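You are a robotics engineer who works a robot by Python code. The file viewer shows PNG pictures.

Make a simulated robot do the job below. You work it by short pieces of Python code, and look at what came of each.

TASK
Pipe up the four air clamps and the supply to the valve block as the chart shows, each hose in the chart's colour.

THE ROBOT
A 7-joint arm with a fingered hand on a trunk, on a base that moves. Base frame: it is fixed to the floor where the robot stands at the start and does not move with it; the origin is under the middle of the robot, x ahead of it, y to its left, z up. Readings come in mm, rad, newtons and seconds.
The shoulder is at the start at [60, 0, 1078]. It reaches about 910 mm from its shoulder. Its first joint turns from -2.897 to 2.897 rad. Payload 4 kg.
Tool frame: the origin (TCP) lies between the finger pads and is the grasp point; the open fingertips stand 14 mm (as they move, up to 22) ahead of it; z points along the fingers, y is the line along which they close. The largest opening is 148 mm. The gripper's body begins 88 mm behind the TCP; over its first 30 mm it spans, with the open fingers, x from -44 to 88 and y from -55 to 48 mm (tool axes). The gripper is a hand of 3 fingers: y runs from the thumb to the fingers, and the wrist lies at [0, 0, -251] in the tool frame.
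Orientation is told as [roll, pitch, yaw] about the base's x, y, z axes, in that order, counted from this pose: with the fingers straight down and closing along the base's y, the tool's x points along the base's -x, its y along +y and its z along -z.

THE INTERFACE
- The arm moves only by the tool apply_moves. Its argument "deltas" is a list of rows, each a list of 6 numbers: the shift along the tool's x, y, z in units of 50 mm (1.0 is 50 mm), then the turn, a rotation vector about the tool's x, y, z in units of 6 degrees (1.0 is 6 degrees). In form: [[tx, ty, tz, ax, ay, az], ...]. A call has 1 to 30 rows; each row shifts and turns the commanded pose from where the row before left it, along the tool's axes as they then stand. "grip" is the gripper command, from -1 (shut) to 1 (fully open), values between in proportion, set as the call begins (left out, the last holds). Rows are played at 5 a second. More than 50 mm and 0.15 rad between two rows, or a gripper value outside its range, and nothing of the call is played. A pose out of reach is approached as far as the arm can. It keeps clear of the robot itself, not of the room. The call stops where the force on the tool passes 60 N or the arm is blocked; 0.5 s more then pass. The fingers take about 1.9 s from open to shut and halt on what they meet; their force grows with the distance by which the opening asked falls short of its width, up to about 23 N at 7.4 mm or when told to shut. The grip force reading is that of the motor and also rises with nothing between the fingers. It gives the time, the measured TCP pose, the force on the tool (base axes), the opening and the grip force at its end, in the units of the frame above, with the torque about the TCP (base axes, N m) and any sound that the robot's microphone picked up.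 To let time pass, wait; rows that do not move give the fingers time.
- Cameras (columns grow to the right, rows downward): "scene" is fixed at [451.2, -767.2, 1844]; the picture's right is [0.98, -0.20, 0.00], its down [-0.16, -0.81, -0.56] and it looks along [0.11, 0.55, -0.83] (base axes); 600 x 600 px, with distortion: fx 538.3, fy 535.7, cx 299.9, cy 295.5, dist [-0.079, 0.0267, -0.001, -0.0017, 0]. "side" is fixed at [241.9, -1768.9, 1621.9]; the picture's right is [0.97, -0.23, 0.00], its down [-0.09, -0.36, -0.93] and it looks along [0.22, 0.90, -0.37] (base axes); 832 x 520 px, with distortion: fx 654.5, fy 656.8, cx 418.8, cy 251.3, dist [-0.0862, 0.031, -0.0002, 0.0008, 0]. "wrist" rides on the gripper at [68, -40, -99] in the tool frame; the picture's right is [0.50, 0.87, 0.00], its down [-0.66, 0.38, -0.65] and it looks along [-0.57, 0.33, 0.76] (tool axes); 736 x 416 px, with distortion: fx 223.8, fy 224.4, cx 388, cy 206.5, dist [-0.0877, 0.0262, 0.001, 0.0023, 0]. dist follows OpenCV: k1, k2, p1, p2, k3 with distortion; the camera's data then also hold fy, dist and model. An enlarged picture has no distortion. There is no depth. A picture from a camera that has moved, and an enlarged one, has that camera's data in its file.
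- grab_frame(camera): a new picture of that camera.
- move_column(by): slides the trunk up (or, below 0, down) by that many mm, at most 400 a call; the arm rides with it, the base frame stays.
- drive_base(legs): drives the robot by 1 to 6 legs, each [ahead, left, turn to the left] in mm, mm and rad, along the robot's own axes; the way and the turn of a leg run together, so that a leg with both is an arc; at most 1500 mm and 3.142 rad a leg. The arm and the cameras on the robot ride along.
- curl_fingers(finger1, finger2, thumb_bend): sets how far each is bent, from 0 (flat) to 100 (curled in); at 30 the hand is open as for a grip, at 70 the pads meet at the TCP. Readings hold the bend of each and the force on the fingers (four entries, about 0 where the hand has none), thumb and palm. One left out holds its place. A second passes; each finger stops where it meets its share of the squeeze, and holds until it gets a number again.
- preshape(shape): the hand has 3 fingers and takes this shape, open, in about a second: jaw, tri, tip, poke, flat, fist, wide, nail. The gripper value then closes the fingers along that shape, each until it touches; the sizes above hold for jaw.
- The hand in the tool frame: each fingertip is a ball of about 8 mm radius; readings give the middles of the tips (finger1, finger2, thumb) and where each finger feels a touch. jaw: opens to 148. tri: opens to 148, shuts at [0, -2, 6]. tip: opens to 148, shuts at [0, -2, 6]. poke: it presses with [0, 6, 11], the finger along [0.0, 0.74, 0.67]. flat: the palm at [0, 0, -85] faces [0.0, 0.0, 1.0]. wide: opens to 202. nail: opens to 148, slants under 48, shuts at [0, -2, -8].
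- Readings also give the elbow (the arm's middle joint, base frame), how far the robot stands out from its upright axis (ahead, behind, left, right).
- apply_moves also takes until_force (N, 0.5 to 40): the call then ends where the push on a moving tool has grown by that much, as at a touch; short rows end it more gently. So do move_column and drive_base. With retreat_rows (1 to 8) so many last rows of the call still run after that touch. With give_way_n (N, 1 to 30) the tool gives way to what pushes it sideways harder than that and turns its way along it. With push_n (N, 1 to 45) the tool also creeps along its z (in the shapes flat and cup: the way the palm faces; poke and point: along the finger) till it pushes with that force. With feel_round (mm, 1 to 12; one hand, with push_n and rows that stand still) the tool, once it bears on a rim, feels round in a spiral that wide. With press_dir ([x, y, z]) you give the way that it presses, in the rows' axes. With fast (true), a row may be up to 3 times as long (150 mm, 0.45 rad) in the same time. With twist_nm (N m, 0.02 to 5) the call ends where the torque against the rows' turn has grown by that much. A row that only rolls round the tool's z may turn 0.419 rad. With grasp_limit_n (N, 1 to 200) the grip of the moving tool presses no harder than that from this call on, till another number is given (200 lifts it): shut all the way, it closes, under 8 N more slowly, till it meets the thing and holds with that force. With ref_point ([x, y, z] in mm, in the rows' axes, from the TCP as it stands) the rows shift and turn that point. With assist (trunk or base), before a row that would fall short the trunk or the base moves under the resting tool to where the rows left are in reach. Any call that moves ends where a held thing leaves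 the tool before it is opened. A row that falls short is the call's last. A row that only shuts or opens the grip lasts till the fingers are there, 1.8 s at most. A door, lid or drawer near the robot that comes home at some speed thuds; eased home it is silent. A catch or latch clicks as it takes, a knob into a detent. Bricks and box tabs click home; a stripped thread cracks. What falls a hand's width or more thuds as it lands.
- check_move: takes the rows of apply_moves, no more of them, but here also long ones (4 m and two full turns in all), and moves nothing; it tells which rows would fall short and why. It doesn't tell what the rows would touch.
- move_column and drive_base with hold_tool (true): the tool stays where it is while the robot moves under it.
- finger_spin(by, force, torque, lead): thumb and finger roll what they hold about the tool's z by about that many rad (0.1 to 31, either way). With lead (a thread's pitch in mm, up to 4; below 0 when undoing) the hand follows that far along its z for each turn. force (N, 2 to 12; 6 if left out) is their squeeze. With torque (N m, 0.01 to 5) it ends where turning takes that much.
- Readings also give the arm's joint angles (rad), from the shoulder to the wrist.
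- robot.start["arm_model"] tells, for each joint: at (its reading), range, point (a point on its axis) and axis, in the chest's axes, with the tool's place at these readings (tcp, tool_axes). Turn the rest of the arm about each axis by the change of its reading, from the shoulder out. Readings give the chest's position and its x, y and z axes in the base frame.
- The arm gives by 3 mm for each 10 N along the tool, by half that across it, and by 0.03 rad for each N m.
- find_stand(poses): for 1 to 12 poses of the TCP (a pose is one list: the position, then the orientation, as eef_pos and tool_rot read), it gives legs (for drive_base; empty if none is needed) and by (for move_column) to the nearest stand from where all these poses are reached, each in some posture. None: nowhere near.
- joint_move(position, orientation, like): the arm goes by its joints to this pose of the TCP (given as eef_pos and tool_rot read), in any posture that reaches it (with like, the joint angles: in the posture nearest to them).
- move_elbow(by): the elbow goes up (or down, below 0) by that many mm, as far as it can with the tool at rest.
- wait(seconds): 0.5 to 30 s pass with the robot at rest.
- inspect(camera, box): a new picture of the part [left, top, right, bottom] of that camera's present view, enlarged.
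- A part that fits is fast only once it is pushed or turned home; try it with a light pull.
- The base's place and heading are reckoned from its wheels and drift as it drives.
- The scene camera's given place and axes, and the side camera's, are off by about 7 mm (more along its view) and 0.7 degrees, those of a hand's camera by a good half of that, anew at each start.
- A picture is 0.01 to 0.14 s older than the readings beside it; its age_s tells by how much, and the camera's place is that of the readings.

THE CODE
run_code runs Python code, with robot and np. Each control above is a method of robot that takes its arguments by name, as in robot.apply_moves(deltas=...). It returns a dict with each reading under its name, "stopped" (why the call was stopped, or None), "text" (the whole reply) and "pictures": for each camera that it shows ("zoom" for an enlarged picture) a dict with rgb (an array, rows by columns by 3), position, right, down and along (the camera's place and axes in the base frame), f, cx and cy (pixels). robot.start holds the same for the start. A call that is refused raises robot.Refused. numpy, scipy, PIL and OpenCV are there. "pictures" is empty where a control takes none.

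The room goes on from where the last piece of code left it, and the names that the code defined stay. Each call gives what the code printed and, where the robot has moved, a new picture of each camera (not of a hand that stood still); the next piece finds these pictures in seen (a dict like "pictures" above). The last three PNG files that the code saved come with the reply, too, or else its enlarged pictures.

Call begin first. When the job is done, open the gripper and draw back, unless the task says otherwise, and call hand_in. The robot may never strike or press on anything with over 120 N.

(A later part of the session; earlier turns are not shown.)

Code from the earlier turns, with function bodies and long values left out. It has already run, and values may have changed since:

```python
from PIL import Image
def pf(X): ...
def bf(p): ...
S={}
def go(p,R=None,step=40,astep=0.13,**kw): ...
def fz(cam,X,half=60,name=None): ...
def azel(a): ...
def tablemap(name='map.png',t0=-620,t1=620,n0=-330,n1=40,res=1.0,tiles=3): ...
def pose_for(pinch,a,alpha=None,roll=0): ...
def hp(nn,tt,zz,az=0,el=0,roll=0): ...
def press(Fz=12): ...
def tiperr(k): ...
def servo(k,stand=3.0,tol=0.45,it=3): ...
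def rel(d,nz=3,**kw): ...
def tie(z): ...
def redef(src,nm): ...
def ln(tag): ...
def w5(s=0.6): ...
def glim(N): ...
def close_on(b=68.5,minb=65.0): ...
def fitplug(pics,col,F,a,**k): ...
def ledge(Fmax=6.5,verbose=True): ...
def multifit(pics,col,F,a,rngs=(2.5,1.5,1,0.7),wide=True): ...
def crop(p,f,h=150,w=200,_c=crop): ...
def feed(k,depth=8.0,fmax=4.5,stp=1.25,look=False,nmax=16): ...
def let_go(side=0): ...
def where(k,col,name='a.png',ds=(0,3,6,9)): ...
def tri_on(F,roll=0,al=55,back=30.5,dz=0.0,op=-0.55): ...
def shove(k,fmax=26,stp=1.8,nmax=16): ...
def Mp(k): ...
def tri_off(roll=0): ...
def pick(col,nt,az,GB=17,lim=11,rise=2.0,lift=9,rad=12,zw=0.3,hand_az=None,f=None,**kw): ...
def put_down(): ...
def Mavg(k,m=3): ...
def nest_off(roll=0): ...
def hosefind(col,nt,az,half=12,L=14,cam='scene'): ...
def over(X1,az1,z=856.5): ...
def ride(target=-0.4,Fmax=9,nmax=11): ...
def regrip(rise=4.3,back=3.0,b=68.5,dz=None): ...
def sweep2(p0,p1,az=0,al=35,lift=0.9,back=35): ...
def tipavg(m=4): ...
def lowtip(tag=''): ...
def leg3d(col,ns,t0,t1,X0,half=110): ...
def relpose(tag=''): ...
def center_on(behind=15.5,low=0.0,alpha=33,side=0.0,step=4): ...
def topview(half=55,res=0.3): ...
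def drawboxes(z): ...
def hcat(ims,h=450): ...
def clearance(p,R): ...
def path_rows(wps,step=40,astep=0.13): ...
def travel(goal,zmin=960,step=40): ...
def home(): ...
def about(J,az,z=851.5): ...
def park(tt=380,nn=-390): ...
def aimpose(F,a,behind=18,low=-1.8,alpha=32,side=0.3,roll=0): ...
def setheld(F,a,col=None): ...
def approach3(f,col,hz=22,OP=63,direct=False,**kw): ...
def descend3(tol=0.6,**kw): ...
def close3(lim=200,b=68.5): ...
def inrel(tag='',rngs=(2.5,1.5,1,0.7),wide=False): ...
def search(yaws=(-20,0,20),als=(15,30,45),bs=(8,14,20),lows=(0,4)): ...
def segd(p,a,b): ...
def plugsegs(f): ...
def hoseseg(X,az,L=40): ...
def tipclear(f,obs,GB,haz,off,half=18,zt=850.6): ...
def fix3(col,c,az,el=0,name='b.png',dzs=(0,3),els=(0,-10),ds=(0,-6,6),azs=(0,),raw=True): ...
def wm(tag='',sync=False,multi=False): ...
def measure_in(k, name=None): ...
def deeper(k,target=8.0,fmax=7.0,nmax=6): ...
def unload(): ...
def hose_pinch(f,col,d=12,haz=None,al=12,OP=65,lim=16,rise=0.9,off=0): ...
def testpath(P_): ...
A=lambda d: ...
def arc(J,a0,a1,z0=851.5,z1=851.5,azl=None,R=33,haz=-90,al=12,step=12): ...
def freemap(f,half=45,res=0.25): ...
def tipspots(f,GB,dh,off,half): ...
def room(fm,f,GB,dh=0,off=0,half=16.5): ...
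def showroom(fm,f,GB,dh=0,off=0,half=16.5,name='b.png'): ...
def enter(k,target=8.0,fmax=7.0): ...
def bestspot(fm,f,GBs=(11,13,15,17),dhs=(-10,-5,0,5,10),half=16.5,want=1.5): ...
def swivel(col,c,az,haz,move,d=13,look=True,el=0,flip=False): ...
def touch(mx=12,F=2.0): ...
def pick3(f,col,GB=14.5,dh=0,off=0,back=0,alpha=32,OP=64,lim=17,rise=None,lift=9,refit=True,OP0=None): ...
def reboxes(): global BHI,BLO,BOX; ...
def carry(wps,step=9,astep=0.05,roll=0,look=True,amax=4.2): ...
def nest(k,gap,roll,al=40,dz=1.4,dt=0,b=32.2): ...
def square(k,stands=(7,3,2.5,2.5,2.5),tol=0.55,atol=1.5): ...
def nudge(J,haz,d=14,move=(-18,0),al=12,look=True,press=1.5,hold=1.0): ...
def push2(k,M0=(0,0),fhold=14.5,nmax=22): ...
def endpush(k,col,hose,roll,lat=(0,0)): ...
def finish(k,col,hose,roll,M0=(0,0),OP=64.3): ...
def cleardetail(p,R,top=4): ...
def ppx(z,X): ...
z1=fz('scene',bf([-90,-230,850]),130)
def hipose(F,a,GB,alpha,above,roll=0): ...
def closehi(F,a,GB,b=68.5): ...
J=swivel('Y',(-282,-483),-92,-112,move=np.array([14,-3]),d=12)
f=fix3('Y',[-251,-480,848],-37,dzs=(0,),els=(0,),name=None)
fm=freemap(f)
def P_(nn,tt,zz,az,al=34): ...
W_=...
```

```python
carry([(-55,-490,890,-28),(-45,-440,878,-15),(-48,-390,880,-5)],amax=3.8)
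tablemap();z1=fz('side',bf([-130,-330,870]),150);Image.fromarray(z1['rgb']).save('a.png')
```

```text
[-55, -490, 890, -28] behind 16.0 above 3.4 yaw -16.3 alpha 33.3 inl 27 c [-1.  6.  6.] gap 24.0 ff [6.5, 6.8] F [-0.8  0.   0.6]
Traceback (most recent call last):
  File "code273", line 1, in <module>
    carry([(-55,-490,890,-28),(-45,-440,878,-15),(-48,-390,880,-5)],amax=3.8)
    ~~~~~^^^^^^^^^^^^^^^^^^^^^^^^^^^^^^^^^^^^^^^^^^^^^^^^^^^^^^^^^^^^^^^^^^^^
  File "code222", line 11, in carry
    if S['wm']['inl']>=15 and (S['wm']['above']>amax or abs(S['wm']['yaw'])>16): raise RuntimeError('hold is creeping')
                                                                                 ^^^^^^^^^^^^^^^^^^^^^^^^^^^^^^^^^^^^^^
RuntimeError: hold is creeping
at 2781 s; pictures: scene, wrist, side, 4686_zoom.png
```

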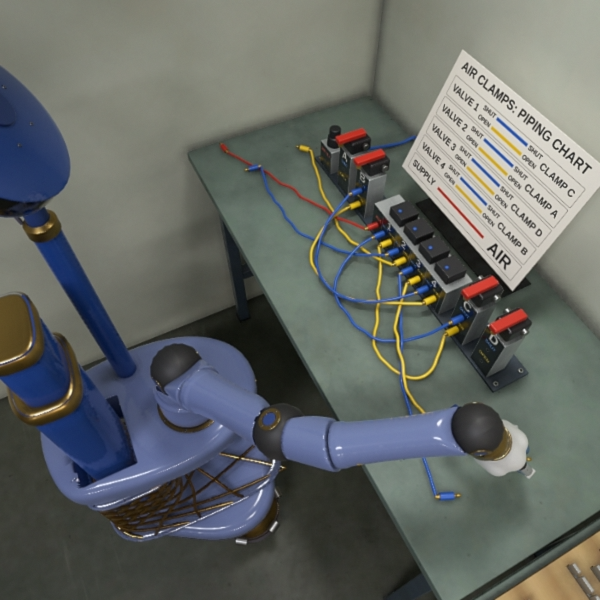

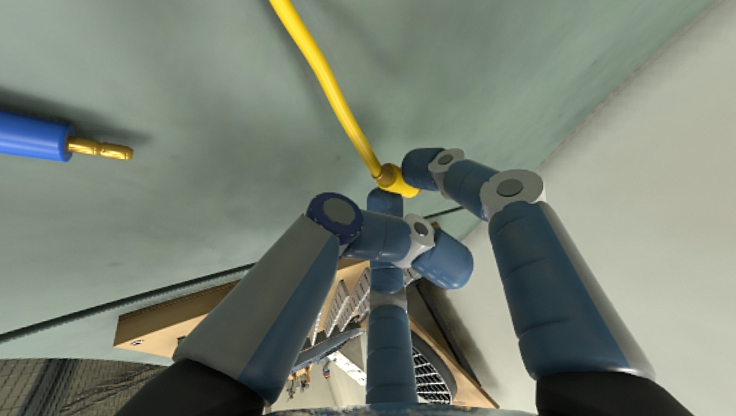

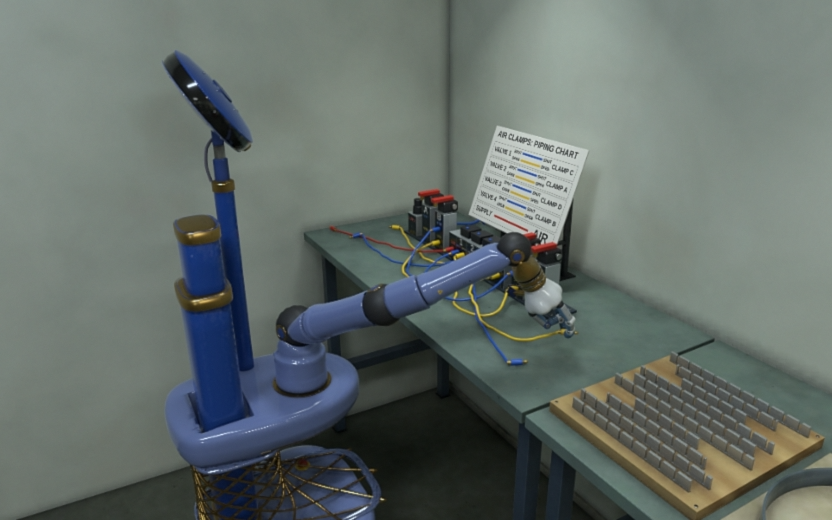

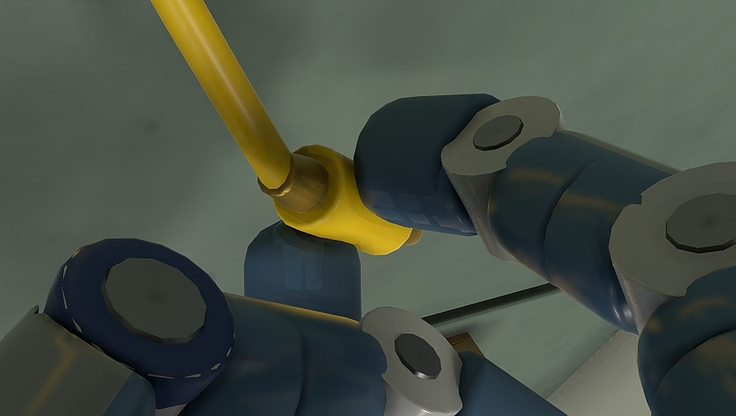

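```python
r=go(*hp(-58,-488,858,-22),step=6,astep=0.04);wm('low',sync=True);put_down();park();tablemap()
```

```text
low behind 14.5 above 2.3 yaw -15.4 alpha 34.5 inl 26 c [-1.  6.  6.] gap 24.0 ff [6.3, 6.8] F [-0.4 -0.3  0.5]
at 2793 s; pictures: scene, wrist, side, map.png
```

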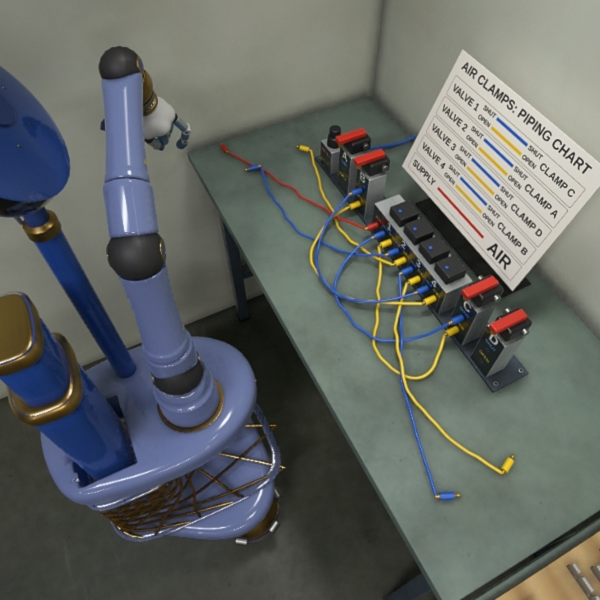

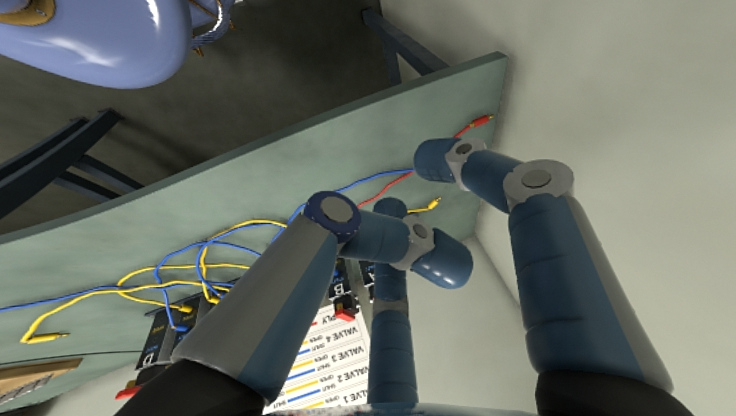

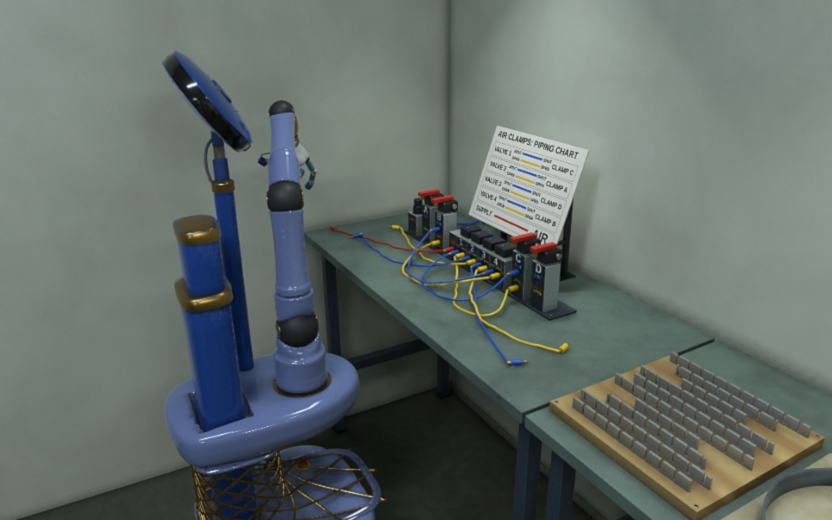

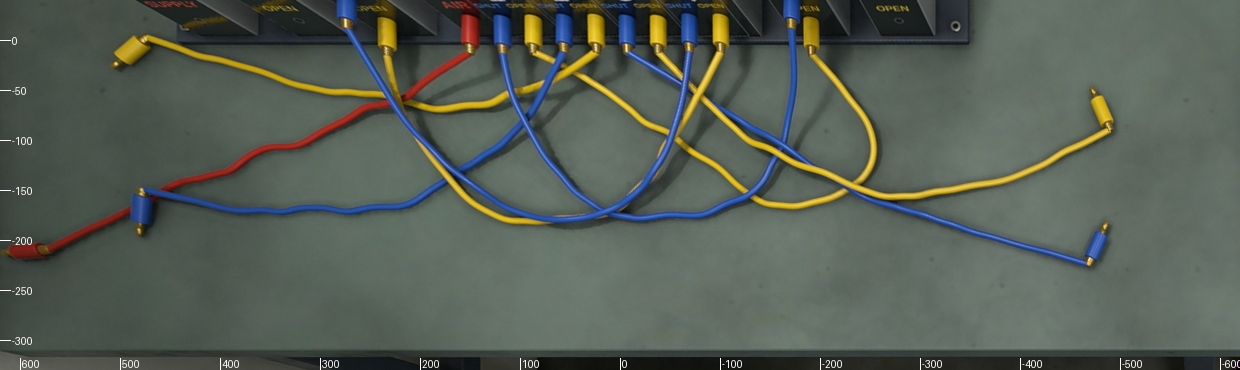

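```python
f=fix3('Y',[-70,-482,848],22,dzs=(0,),els=(0,),name=None);c=pf(f['F']-15*f['a']);az=np.degrees(azel(f['a'])[0])
for dh in (0,-10):
    W_=[P_(c[0]-40,c[1],960,az+dh),P_(c[0],c[1],850,az+dh),P_(-70,-440,880,0),P_(-75,-330,900,0)]
    print(dh,robot.check_move(deltas=path_rows(W_,step=150,astep=0.4))['text'][:700])
print({k:S['r'][k] for k in S['r'] if k in('chest','column','trunk','chest position')},list(S['r'].keys()))
```

```text
fix3 F [ -60.7 -477.6  847.5] az/el [23.6  0.7] [63, 55] 106 0.08
   centre [ -72.6 -482.8  847.4]
0 would fall short: row 7, 8, 9 (row 7: the arm is stretched; short by 91.0 mm and 0.052 rad; another posture of the arm reaches the last pose; with assist the robot looks for a place from which the rows are in reach)
fingertips at the last pose, as now bent (base frame): [[835.0, -363.0, 903.0], [844.0, -398.0, 902.0], [831.0, -384.0, 949.0]]
-10 would fall short: row 7, 8 (row 7: the arm is stretched; short by 59.0 mm and 0.052 rad; another posture of the arm reaches the last pose; with assist the robot looks for a place from which the rows are in reach)
fingertips at the last pose, as now bent (base frame): [[835.0, -363.0, 903.0], [845.0, -398.0, 902.0], [831.0, -384.0, 949.0]]
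{'chest position': [217.9, -212.9, 811.3]} ['stopped', 'text', 'time', 'eef_pos', 'tool_rot', 'force', 'moment', 'gripper_width', 'grasp_force', 'shape', 'bend', 'finger forces', 'fingertips', 'joint angles', 'elbow', "joints allow a turn about the tool's z of", 'trunk travel left (down, up)', 'robot x, y, heading', 'stands out', 'chest position', 'chest axes', 'stops so far', 'pictures']
at 2793 s; pictures: scene, wrist, side, 4701_zoom.png, 4702_zoom.png
```

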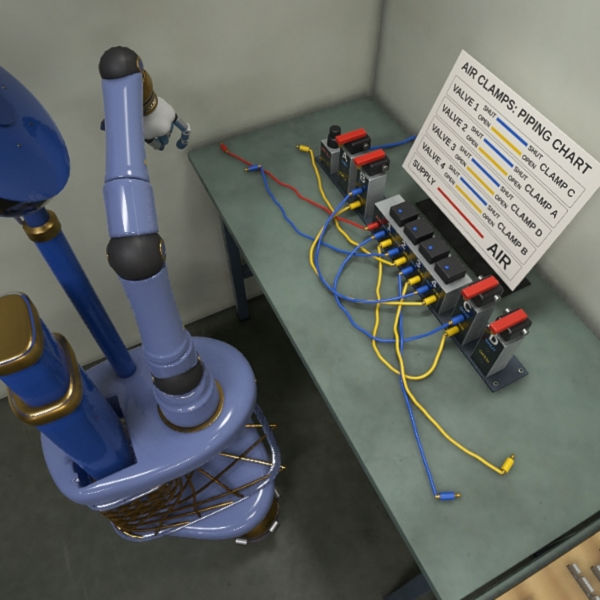

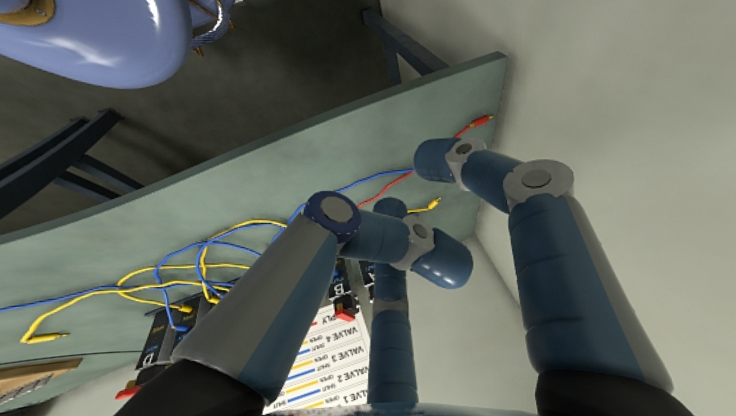

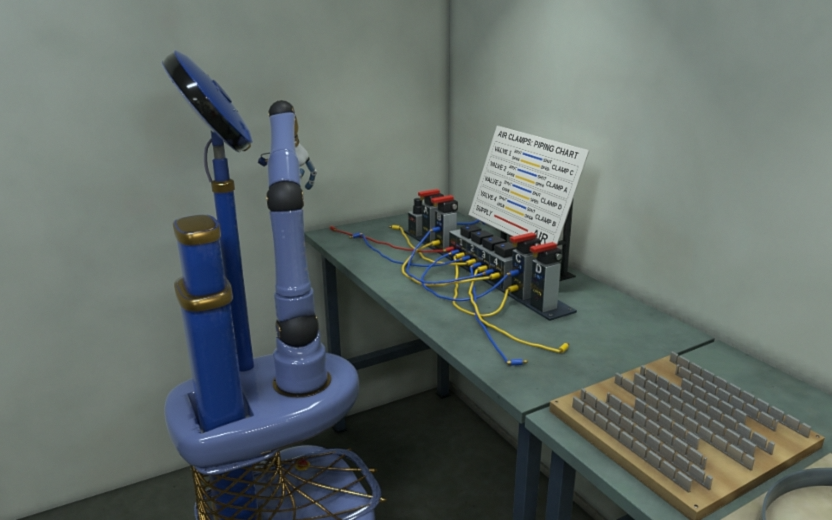

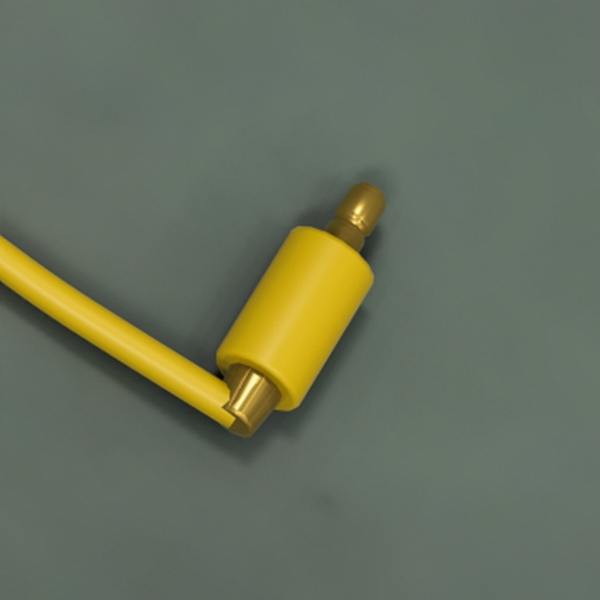

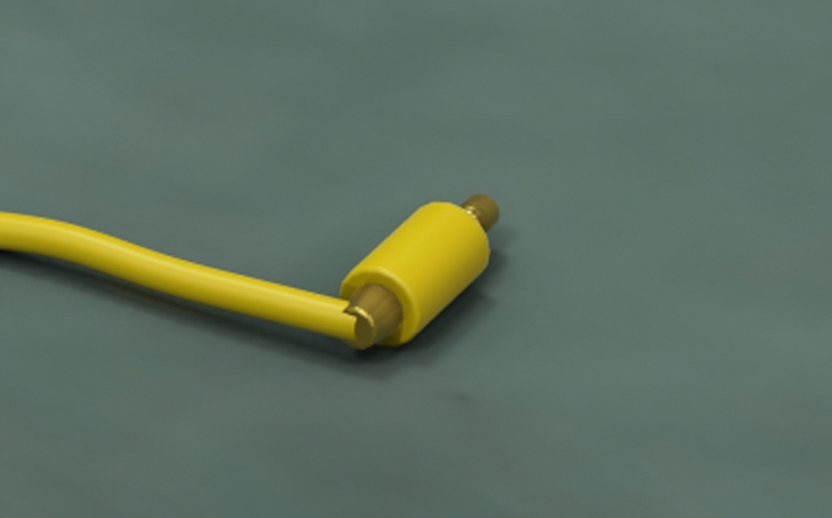

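```python
J=pf(f['F']-35*f['a'])[:2];print(J);arc(J,62,2,R=33,haz=-90);park();tablemap()
```

```text
[ -92.79045546 -491.54711566]
Traceback (most recent call last):
  File "code276", line 1, in <module>
    J=pf(f['F']-35*f['a'])[:2];print(J);arc(J,62,2,R=33,haz=-90);park();tablemap()
                                        ~~~^^^^^^^^^^^^^^^^^^^^^
  File "code202", line 7, in arc
    travel((P_[0][0]+up*22,P_[0][1]));r=go(*P_[0],step=4,until_force=2.5);print('start',tipsP().round(1),r['stopped'] or '')
    ~~~~~~^^^^^^^^^^^^^^^^^^^^^^^^^^^
  File "code177", line 33, in travel
    if 'every row' not in tx: raise RuntimeError(tx)
                              ^^^^^^^^^^^^^^^^^^^^^^
RuntimeError: would fall short: row 6, 7 (row 6: joint 6 at its end (1 is at the shoulder); short by 87.0 mm and 0.244 rad; the last pose is in reach with the trunk moved by 150.0 mm; with assist the robot looks for a place from which the rows are in reach)
fingertips at the last pose, as now bent (base frame): [[878.0, -509.0, 876.0], [863.0, -513.0, 876.0], [875.0, -525.0, 924.0]]
at 2794 s; pictures: scene, wrist, side
```

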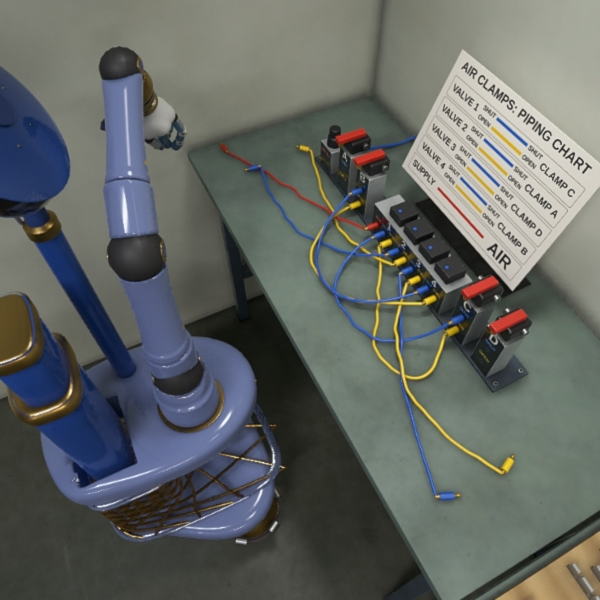

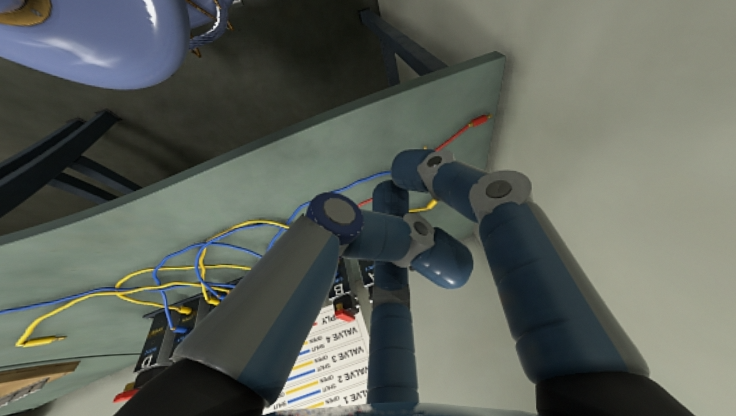

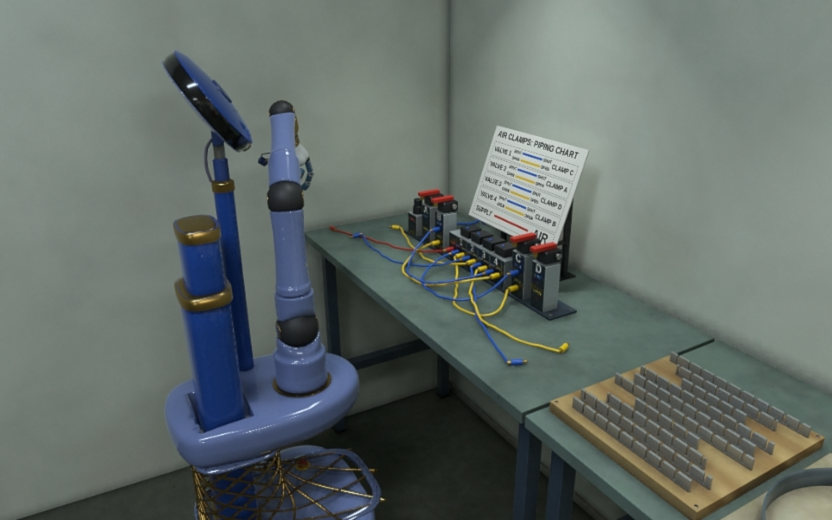

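```python
arc(J,62,2,R=33,haz=-62,al=35);park();tablemap()
```

```text
start [ -77.8 -464.3  851.6] 
end [ -59.9 -489.4  852.8]
at 2812 s; pictures: scene, wrist, side, map.png
```

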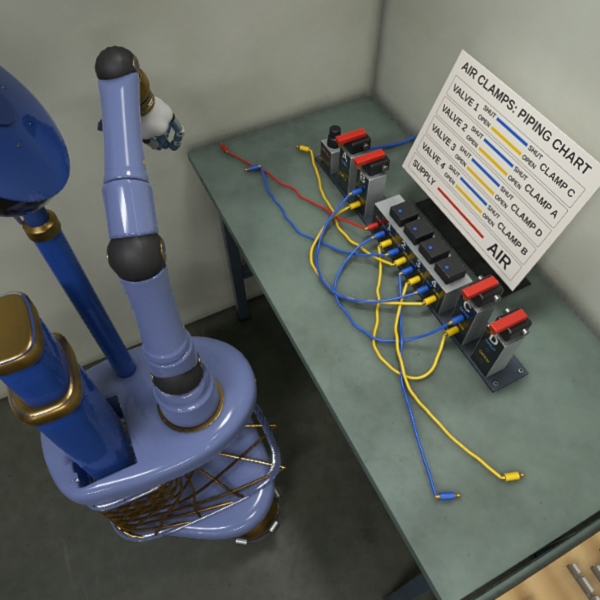

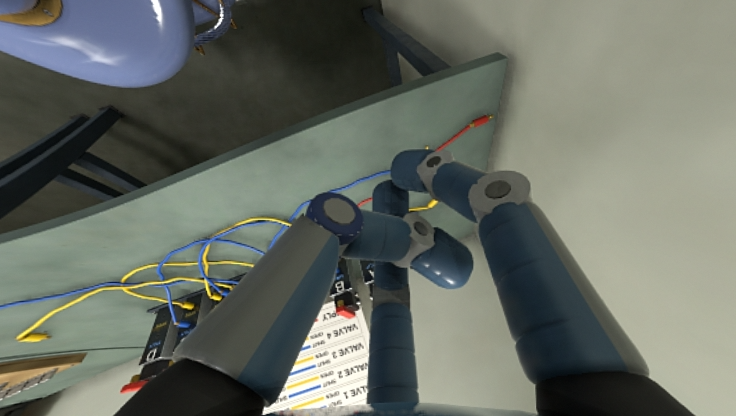

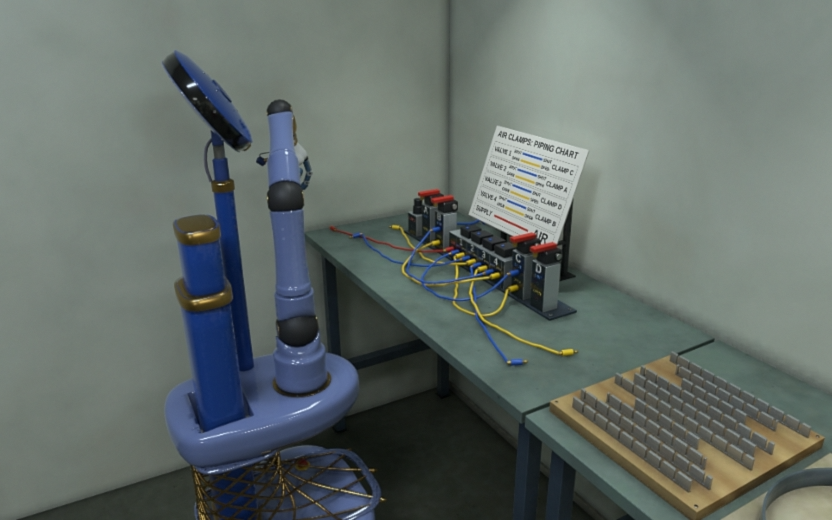

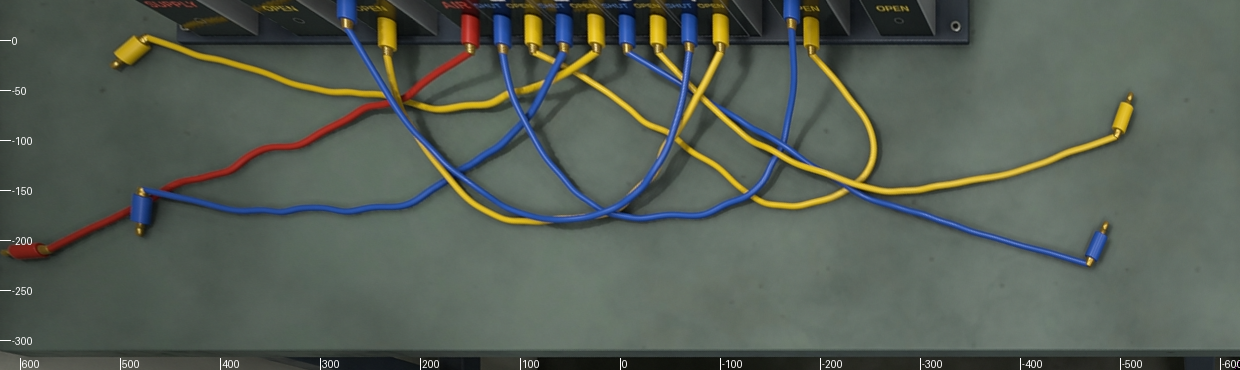

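```python
f=fix3('Y',[-76,-503,848],-18,dzs=(0,),els=(0,),name=None);c=pf(f['F']-15*f['a']);az=np.degrees(azel(f['a'])[0])
for dh in (0,-5):
    W_=[P_(c[0]-35,c[1],960,az+dh),P_(c[0],c[1],850,az+dh),P_(-70,-440,880,-10),P_(-75,-330,900,0)]
    print(dh,robot.check_move(deltas=path_rows(W_,step=150,astep=0.4))['text'][:400])
print(S['r']['trunk travel left (down, up)'])
```

```text
fix3 F [ -67.  -507.6  847.8] az/el [-19.6   0.4] [70, 71] 136 0.05
   centre [ -79.2 -503.2  847.7]
0 every row is in reach
fingertips at the last pose, as now bent (base frame): [[831.0, -375.0, 900.0], [835.0, -389.0, 900.0], [829.0, -383.0, 950.0]]
-5 every row is in reach
fingertips at the last pose, as now bent (base frame): [[831.0, -375.0, 900.0], [835.0, -390.0, 900.0], [829.0, -383.0, 950.0]]
[-246.0, 344.0]
at 2812 s; pictures: scene, wrist, side, 4721_zoom.png, 4722_zoom.png
```

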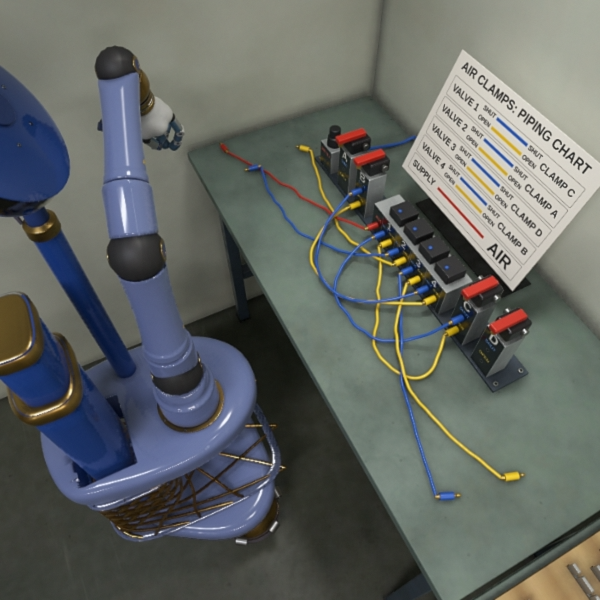

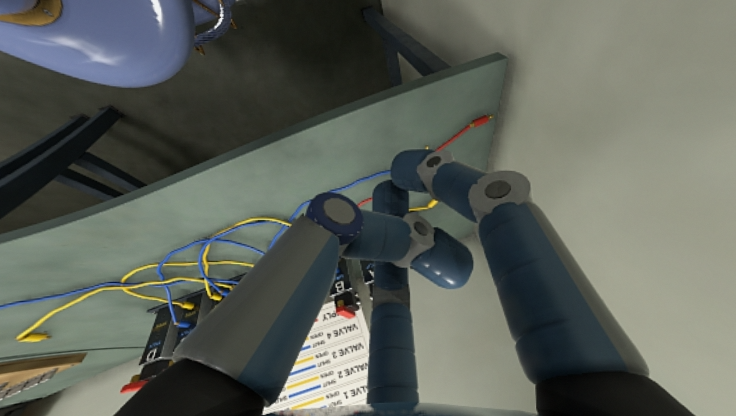

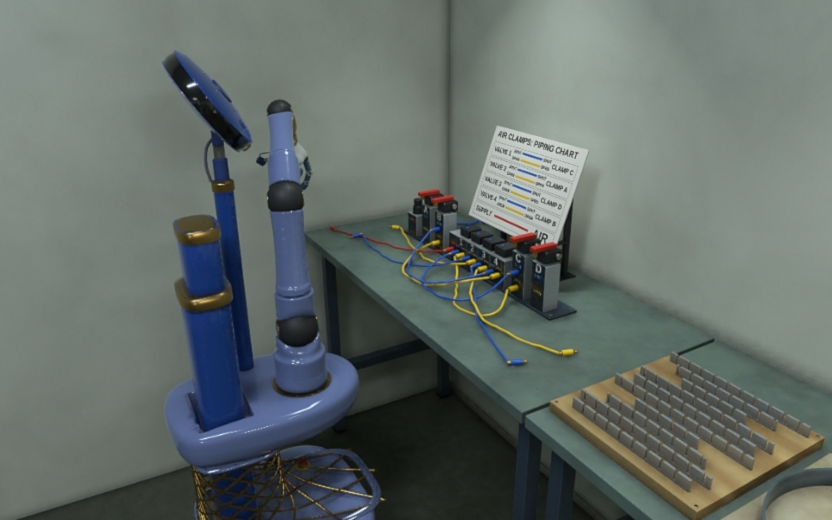

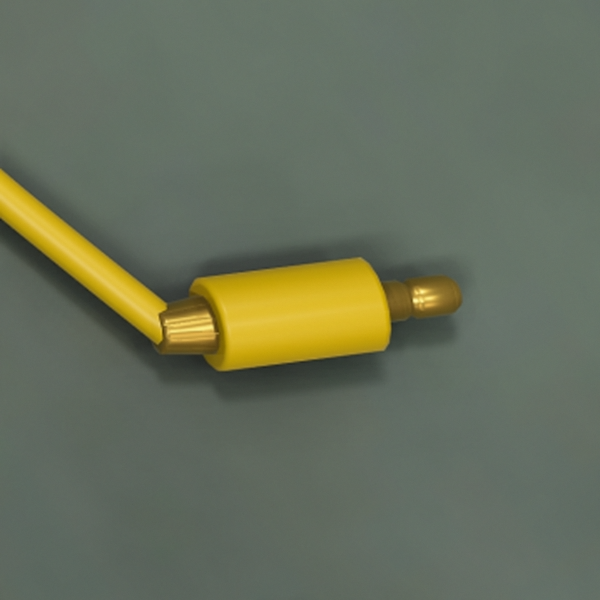

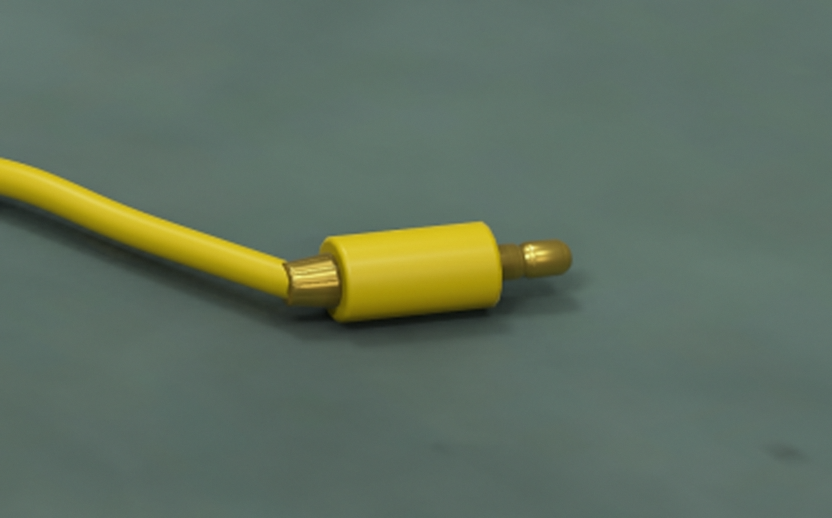

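```python
pick3(f,'Y',alpha=34,rise=1.0,GB=15.5,dh=0,off=0)
carry([(-40,-480,875,-15),(-32,-440,888,-6),(-42,-395,900,0)],amax=3.9)
tablemap();z1=fz('side',bf([-130,-330,870]),150);Image.fromarray(z1['rgb']).save('a.png')
```

```text
above inl 120 [46, 61, 15] behind 19.0 side 3.1 low 24.0 yaw 0.2 alpha 34.3
   refit d [1.  1.5 0.4] [ 0.2 -0.1]
touch [[-75.5, -484.1, 849.7], [-87.8, -516.5, 850.1]] [-0.3  0.1  1.6] stopped in row 9: th
rise 1.0 bend [67.0, 66.0] ff [6.4, 6.7] gap 25.5 F [ 0.9 -0.1  2.8]
held behind 16.1 above 1.1 yaw 0.2 alpha 35.8 inl 24 c [2. 6. 7.] gap 24.5 ff [4.9, 5.2] F [ 0.1 -0.3  0.4]
[-40, -480, 875, -15] behind 16.6 above 1.4 yaw 0.8 alpha 35.4 inl 29 c [2. 6. 7.] gap 24.5 ff [4.8, 5.1] F [ 0.2 -0.5 -0.1]
[-32, -440, 888, -6] behind 16.9 above 1.7 yaw 1.1 alpha 35.6 inl 29 c [2. 6. 7.] gap 24.5 ff [4.8, 5.2] F [-0.3 -0.2 -0.9]
[-42, -395, 900, 0] behind 16.8 above 1.7 yaw 1.5 alpha 35.7 inl 29 c [2. 6. 7.] gap 24.5 ff [4.7, 5.0] F [0.1 0.5 0.2]
at 2834 s; pictures: scene, wrist, side, map.png, a.png
```

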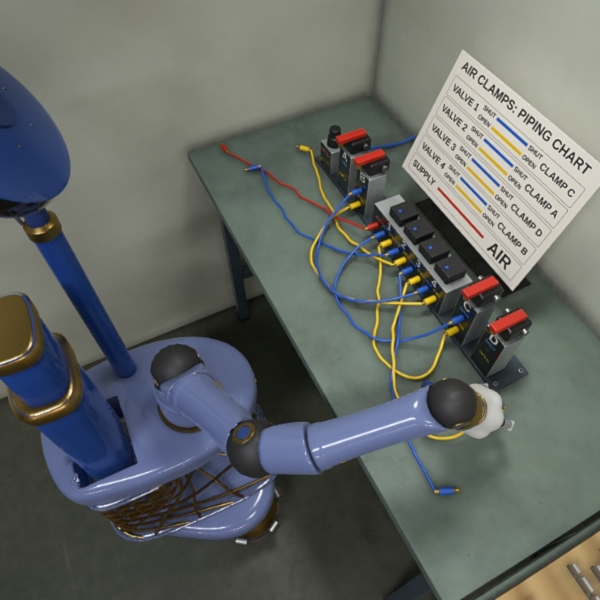

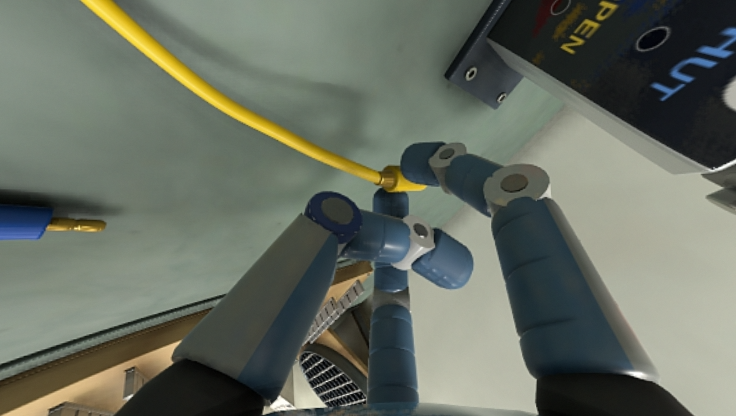

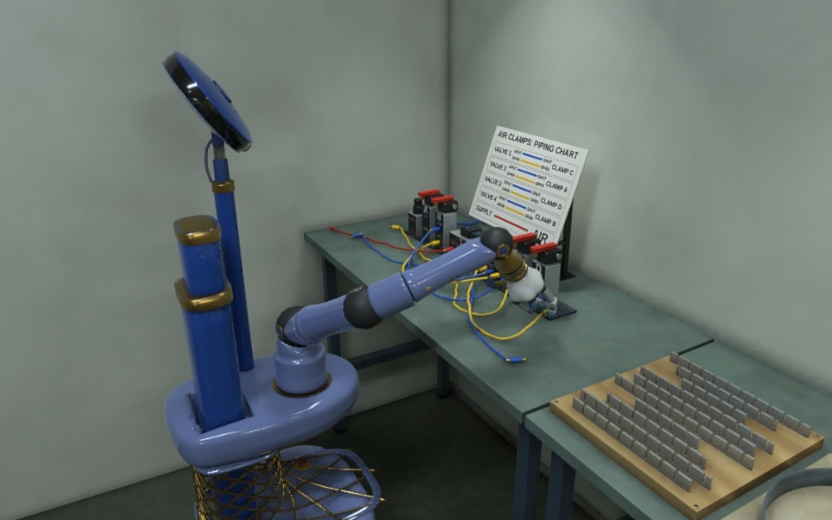

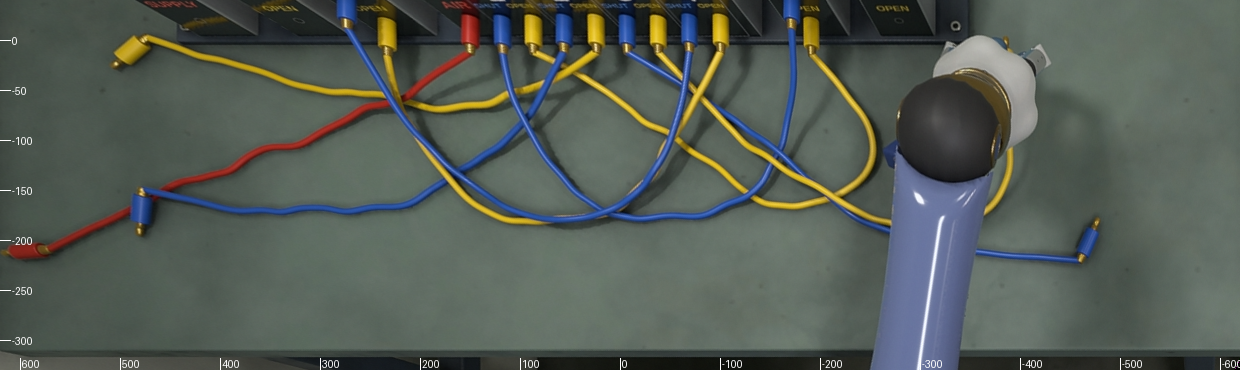

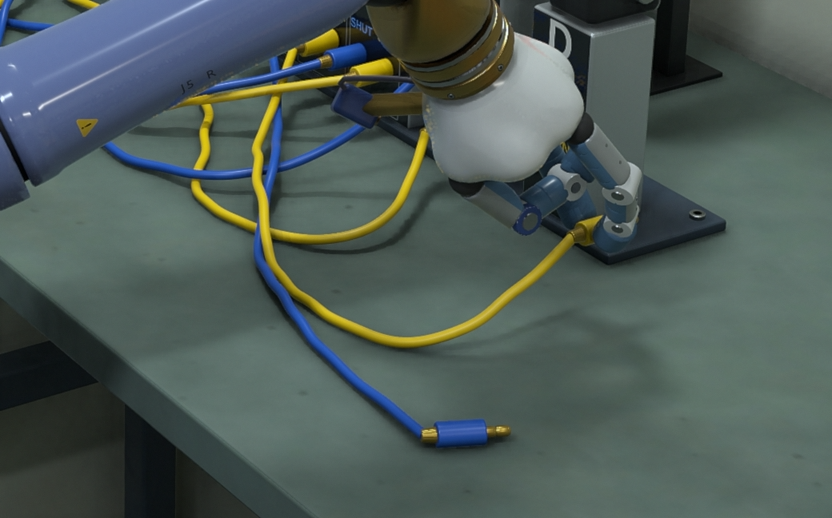

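```python
carry([(-46,-355,912,0),(-52,-315,912,0),(-50,-292,900,0),(-40,-289.9,884,0),(-27,-289.9,879.5,0)],amax=3.9)
dep=enter('DO')
```

```text
[-46, -355, 912, 0] behind 17.3 above 1.4 yaw 1.7 alpha 35.8 inl 30 c [1. 6. 7.] gap 25.1 ff [4.7, 5.0] F [-0.6  0.6 -0.1]
[-52, -315, 912, 0] behind 17.3 above 1.5 yaw 1.5 alpha 35.9 inl 30 c [1. 6. 7.] gap 25.1 ff [4.8, 5.0] F [-0.8  0.4 -0.7]
[-50, -292, 900, 0] behind 17.3 above 1.5 yaw 1.0 alpha 35.8 inl 29 c [1. 6. 7.] gap 25.1 ff [4.8, 5.1] F [-0.4  0.4  0.2]
[-40, -290, 884, 0] behind 17.3 above 1.5 yaw 1.8 alpha 34.7 inl 30 c [1. 6. 7.] gap 25.1 ff [4.8, 5.0] F [-0.1  0.4  0.4]
[-27, -290, 880, 0] behind 17.3 above 1.5 yaw 1.5 alpha 34.7 inl 31 c [1. 6. 7.] gap 25.1 ff [4.8, 5.0] F [ 0.8 -0.6 -0.4]
held F [ -27.1 -290.7  878.9] az/el [-0.5 -0.5] [32, 22, 13] 66 0.06
   tip [ -13.1 -290.8  878.8] yaw/alpha [ 1.5 34.8] pinch behind 16.2 side -0.3 above 2.2 woff [0. 0. 0.]
   err [-13.1  -0.9  -0.3]
held F [ -17.  -290.3  878.7] az/el [-1.6 -0.6] [32, 23, 14] 65 0.1
   tip [  -3.  -290.6  878.5] yaw/alpha [ 0.5 34.9] pinch behind 16.6 side 1.9 above 1.7 woff [ 0.3  1.  -1. ]
   err [-3.  -0.8 -0.5]
held F [ -17.7 -289.8  878.6] az/el [0.3 0.2] [32, 23, 14] 63 0.09
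   tip [  -3.7 -289.7  878.7] yaw/alpha [ 0.8 34.8] pinch behind 16.9 side 0.1 above 2.2 woff [ 0.   0.1 -0.3]
   err [-3.7  0.2 -0.4]
   depth 2.4 az 0.5 el 2.5 inl 63 F [-0.  -0.2 -0.4] ff [4.7, 4.9] tips [[-28.0, 13.0, 3.0], [-28.0, -12.0, 2.0]]
   depth 3.3 az 0.5 el 1.2 inl 61 F [-1.5  0.3  0. ] ff [5.0, 5.0] tips [[-27.0, 13.0, 3.0], [-28.0, -12.0, 3.0]]
   depth 3.4 az 2.0 el -1.7 inl 59 F [-2.2 -0.   0. ] ff [5.1, 5.1] tips [[-26.0, 9.0, 5.0], [-27.0, -14.0, 5.0]]
   depth 4.5 az -1.6 el 0.5 inl 60 F [-3.1  0.3  0.2] ff [5.3, 5.4] tips [[-26.0, 12.0, 4.0], [-28.0, -11.0, 3.0]]
   depth 5.6 az -1.6 el -1.3 inl 53 F [-3.6  0.4  0.4] ff [5.3, 5.3] tips [[-23.0, 11.0, 5.0], [-25.0, -12.0, 4.0]]
   depth 5.3 az 0.8 el -0.9 inl 61 F [-4.4  0.2  0.3] ff [5.6, 5.3] tips [[-25.0, 9.0, 3.0], [-25.0, -14.0, 3.0]]
   depth 7.8 az -0.9 el -0.7 inl 52 F [-2.9  0.1  0.2] ff [5.3, 5.4] tips [[-22.0, 10.0, 4.0], [-22.0, -12.0, 4.0]]
   depth 8.3 az 0.1 el -0.9 inl 48 F [-4.8  0.1  0.6] ff [5.6, 5.3] tips [[-22.0, 9.0, 4.0], [-22.0, -14.0, 4.0]]
at 2851 s; pictures: scene, wrist, side, 4832_zoom.png, 4833_zoom.png, 4834_zoom.png
```

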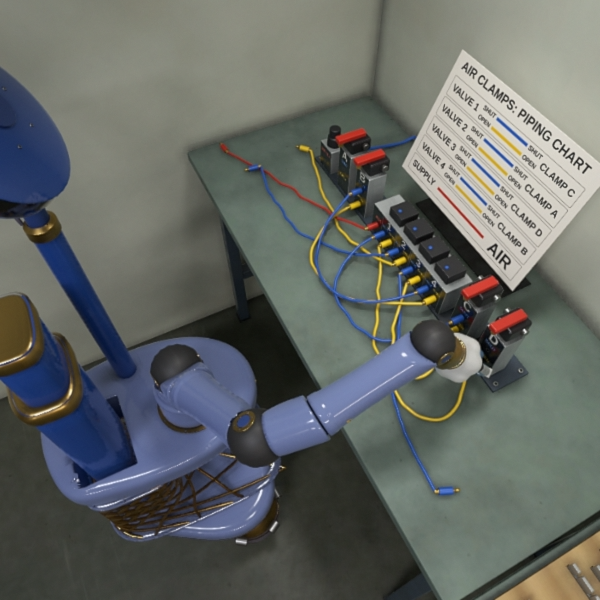

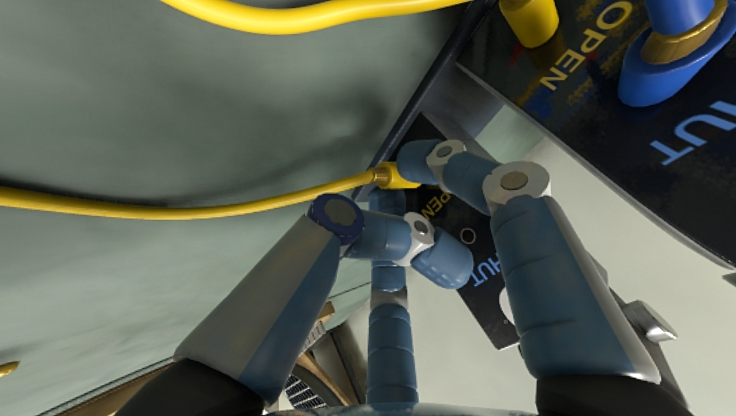

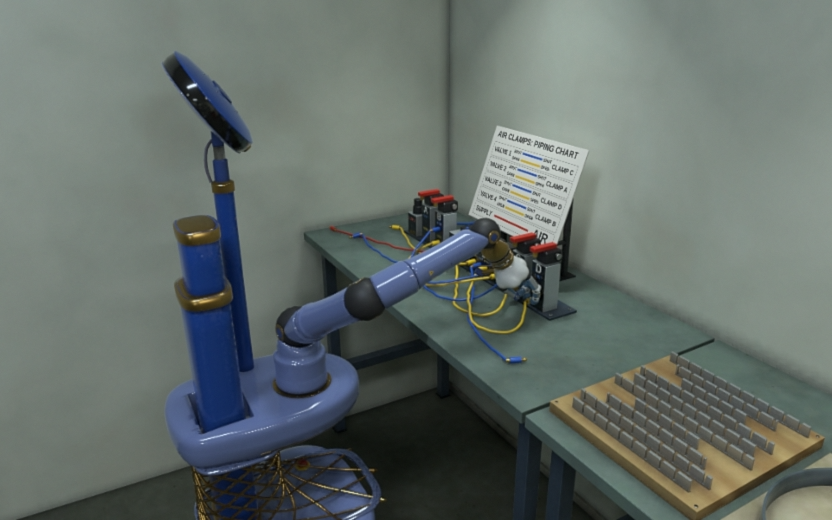

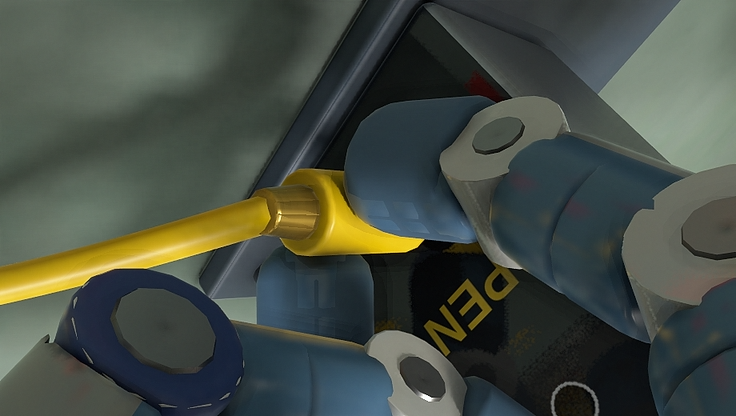

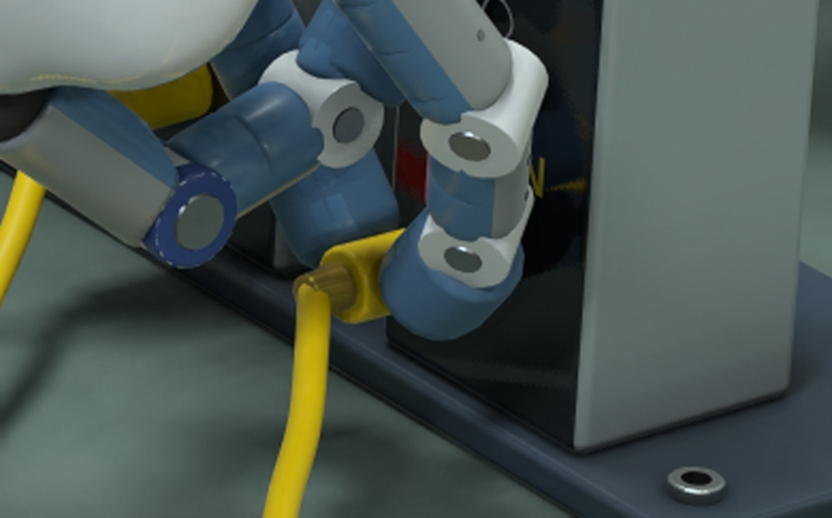

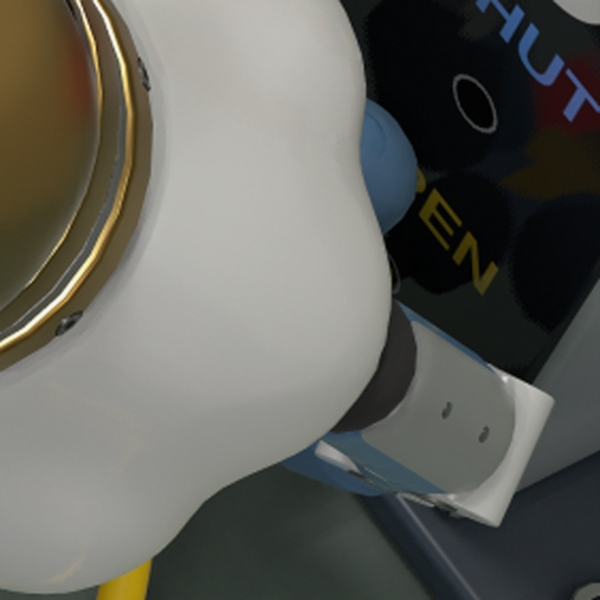

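```python
print(pf(S['p']+S['R']@np.array([68,-40,-99])).round(0));finish('DO','Y','Y4',0)
```

```text
[-117. -225.  945.]
unloaded [-1.3  0.3  0.4]
   depth 8.0 az 0.0 el 0.5 inl 67 F [ 0.2 -0.1 -0.5] ff [0.1, 0.1] tips [[-18.0, 14.0, 6.0], [-16.0, -20.0, 6.0]]
nest tips [[-37.6, 12.9, 0.3], [-38.1, -8.2, 1.1]] F [-0.5 -2.4  0.2] ff [6.7, 7.8]
   depth 8.5 az -2.8 el 2.5 inl 48 F [-0.5 -2.4  0.2] ff [6.7, 7.8] tips [[-38.0, 13.0, 0.0], [-38.0, -8.0, 1.0]]
  x 1.8 F [-2.4 -0.7 -0.3] Merr [20. -0.] tips [[-37.0, 11.0, 1.0], [-38.0, -9.0, 1.0]] ff [7.6, 7.8]
  x 3.6 F [-3.4 -1.2  0. ] Merr [-20.  35.] tips [[-37.0, 11.0, 1.0], [-37.0, -8.0, 2.0]] ff [7.8, 8.4]
  x 5.4 F [-5.5 -1.4 -0.1] Merr [-8. 14.] tips [[-37.0, 11.0, -1.0], [-36.0, -9.0, 2.0]] ff [7.8, 9.3]
  x 7.2 F [-6.7  0.   0.2] Merr [52. -2.] tips [[-34.0, 10.0, 1.0], [-33.0, -9.0, 1.0]] ff [9.9, 9.5]
  x 9.0 F [-7.5  0.2  0.6] Merr [19. 31.] tips [[-34.0, 10.0, -0.0], [-34.0, -10.0, 1.0]] ff [10.8, 10.0]
  x 10.8 F [-9.4  0.7  0.6] Merr [38. 24.] tips [[-34.0, 6.0, -1.0], [-33.0, -13.0, 1.0]] ff [10.8, 8.8]
  x 12.6 F [-9.7 -0.1 -0.1] Merr [ 42. -45.] tips [[-30.0, 9.0, 2.0], [-30.0, -11.0, 3.0]] ff [10.4, 9.9]
  !! heard snap at 2869.3
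  x 14.4 F [-9.7 -0.6 -0.3] Merr [ 14. -13.] tips [[-29.0, 9.0, 2.0], [-29.0, -11.0, 3.0]] ff [9.8, 10.7]
  x 16.2 F [-10.7  -1.3  -0.2] Merr [11. -4.] tips [[-29.0, 11.0, 2.0], [-29.0, -10.0, 2.0]] ff [9.8, 11.5]
  x 18.0 F [-13.8  -0.1  -1.6] Merr [14. 31.] tips [[-30.0, 10.0, 2.0], [-28.0, -10.0, 2.0]] ff [11.8, 11.8]
True
DO F [   0.5 -290.2  879.7] az/el [-1.2  1.8] [56, 49] 74 0.18
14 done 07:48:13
at 2882 s; pictures: scene, wrist, side, a.png, map.png
```

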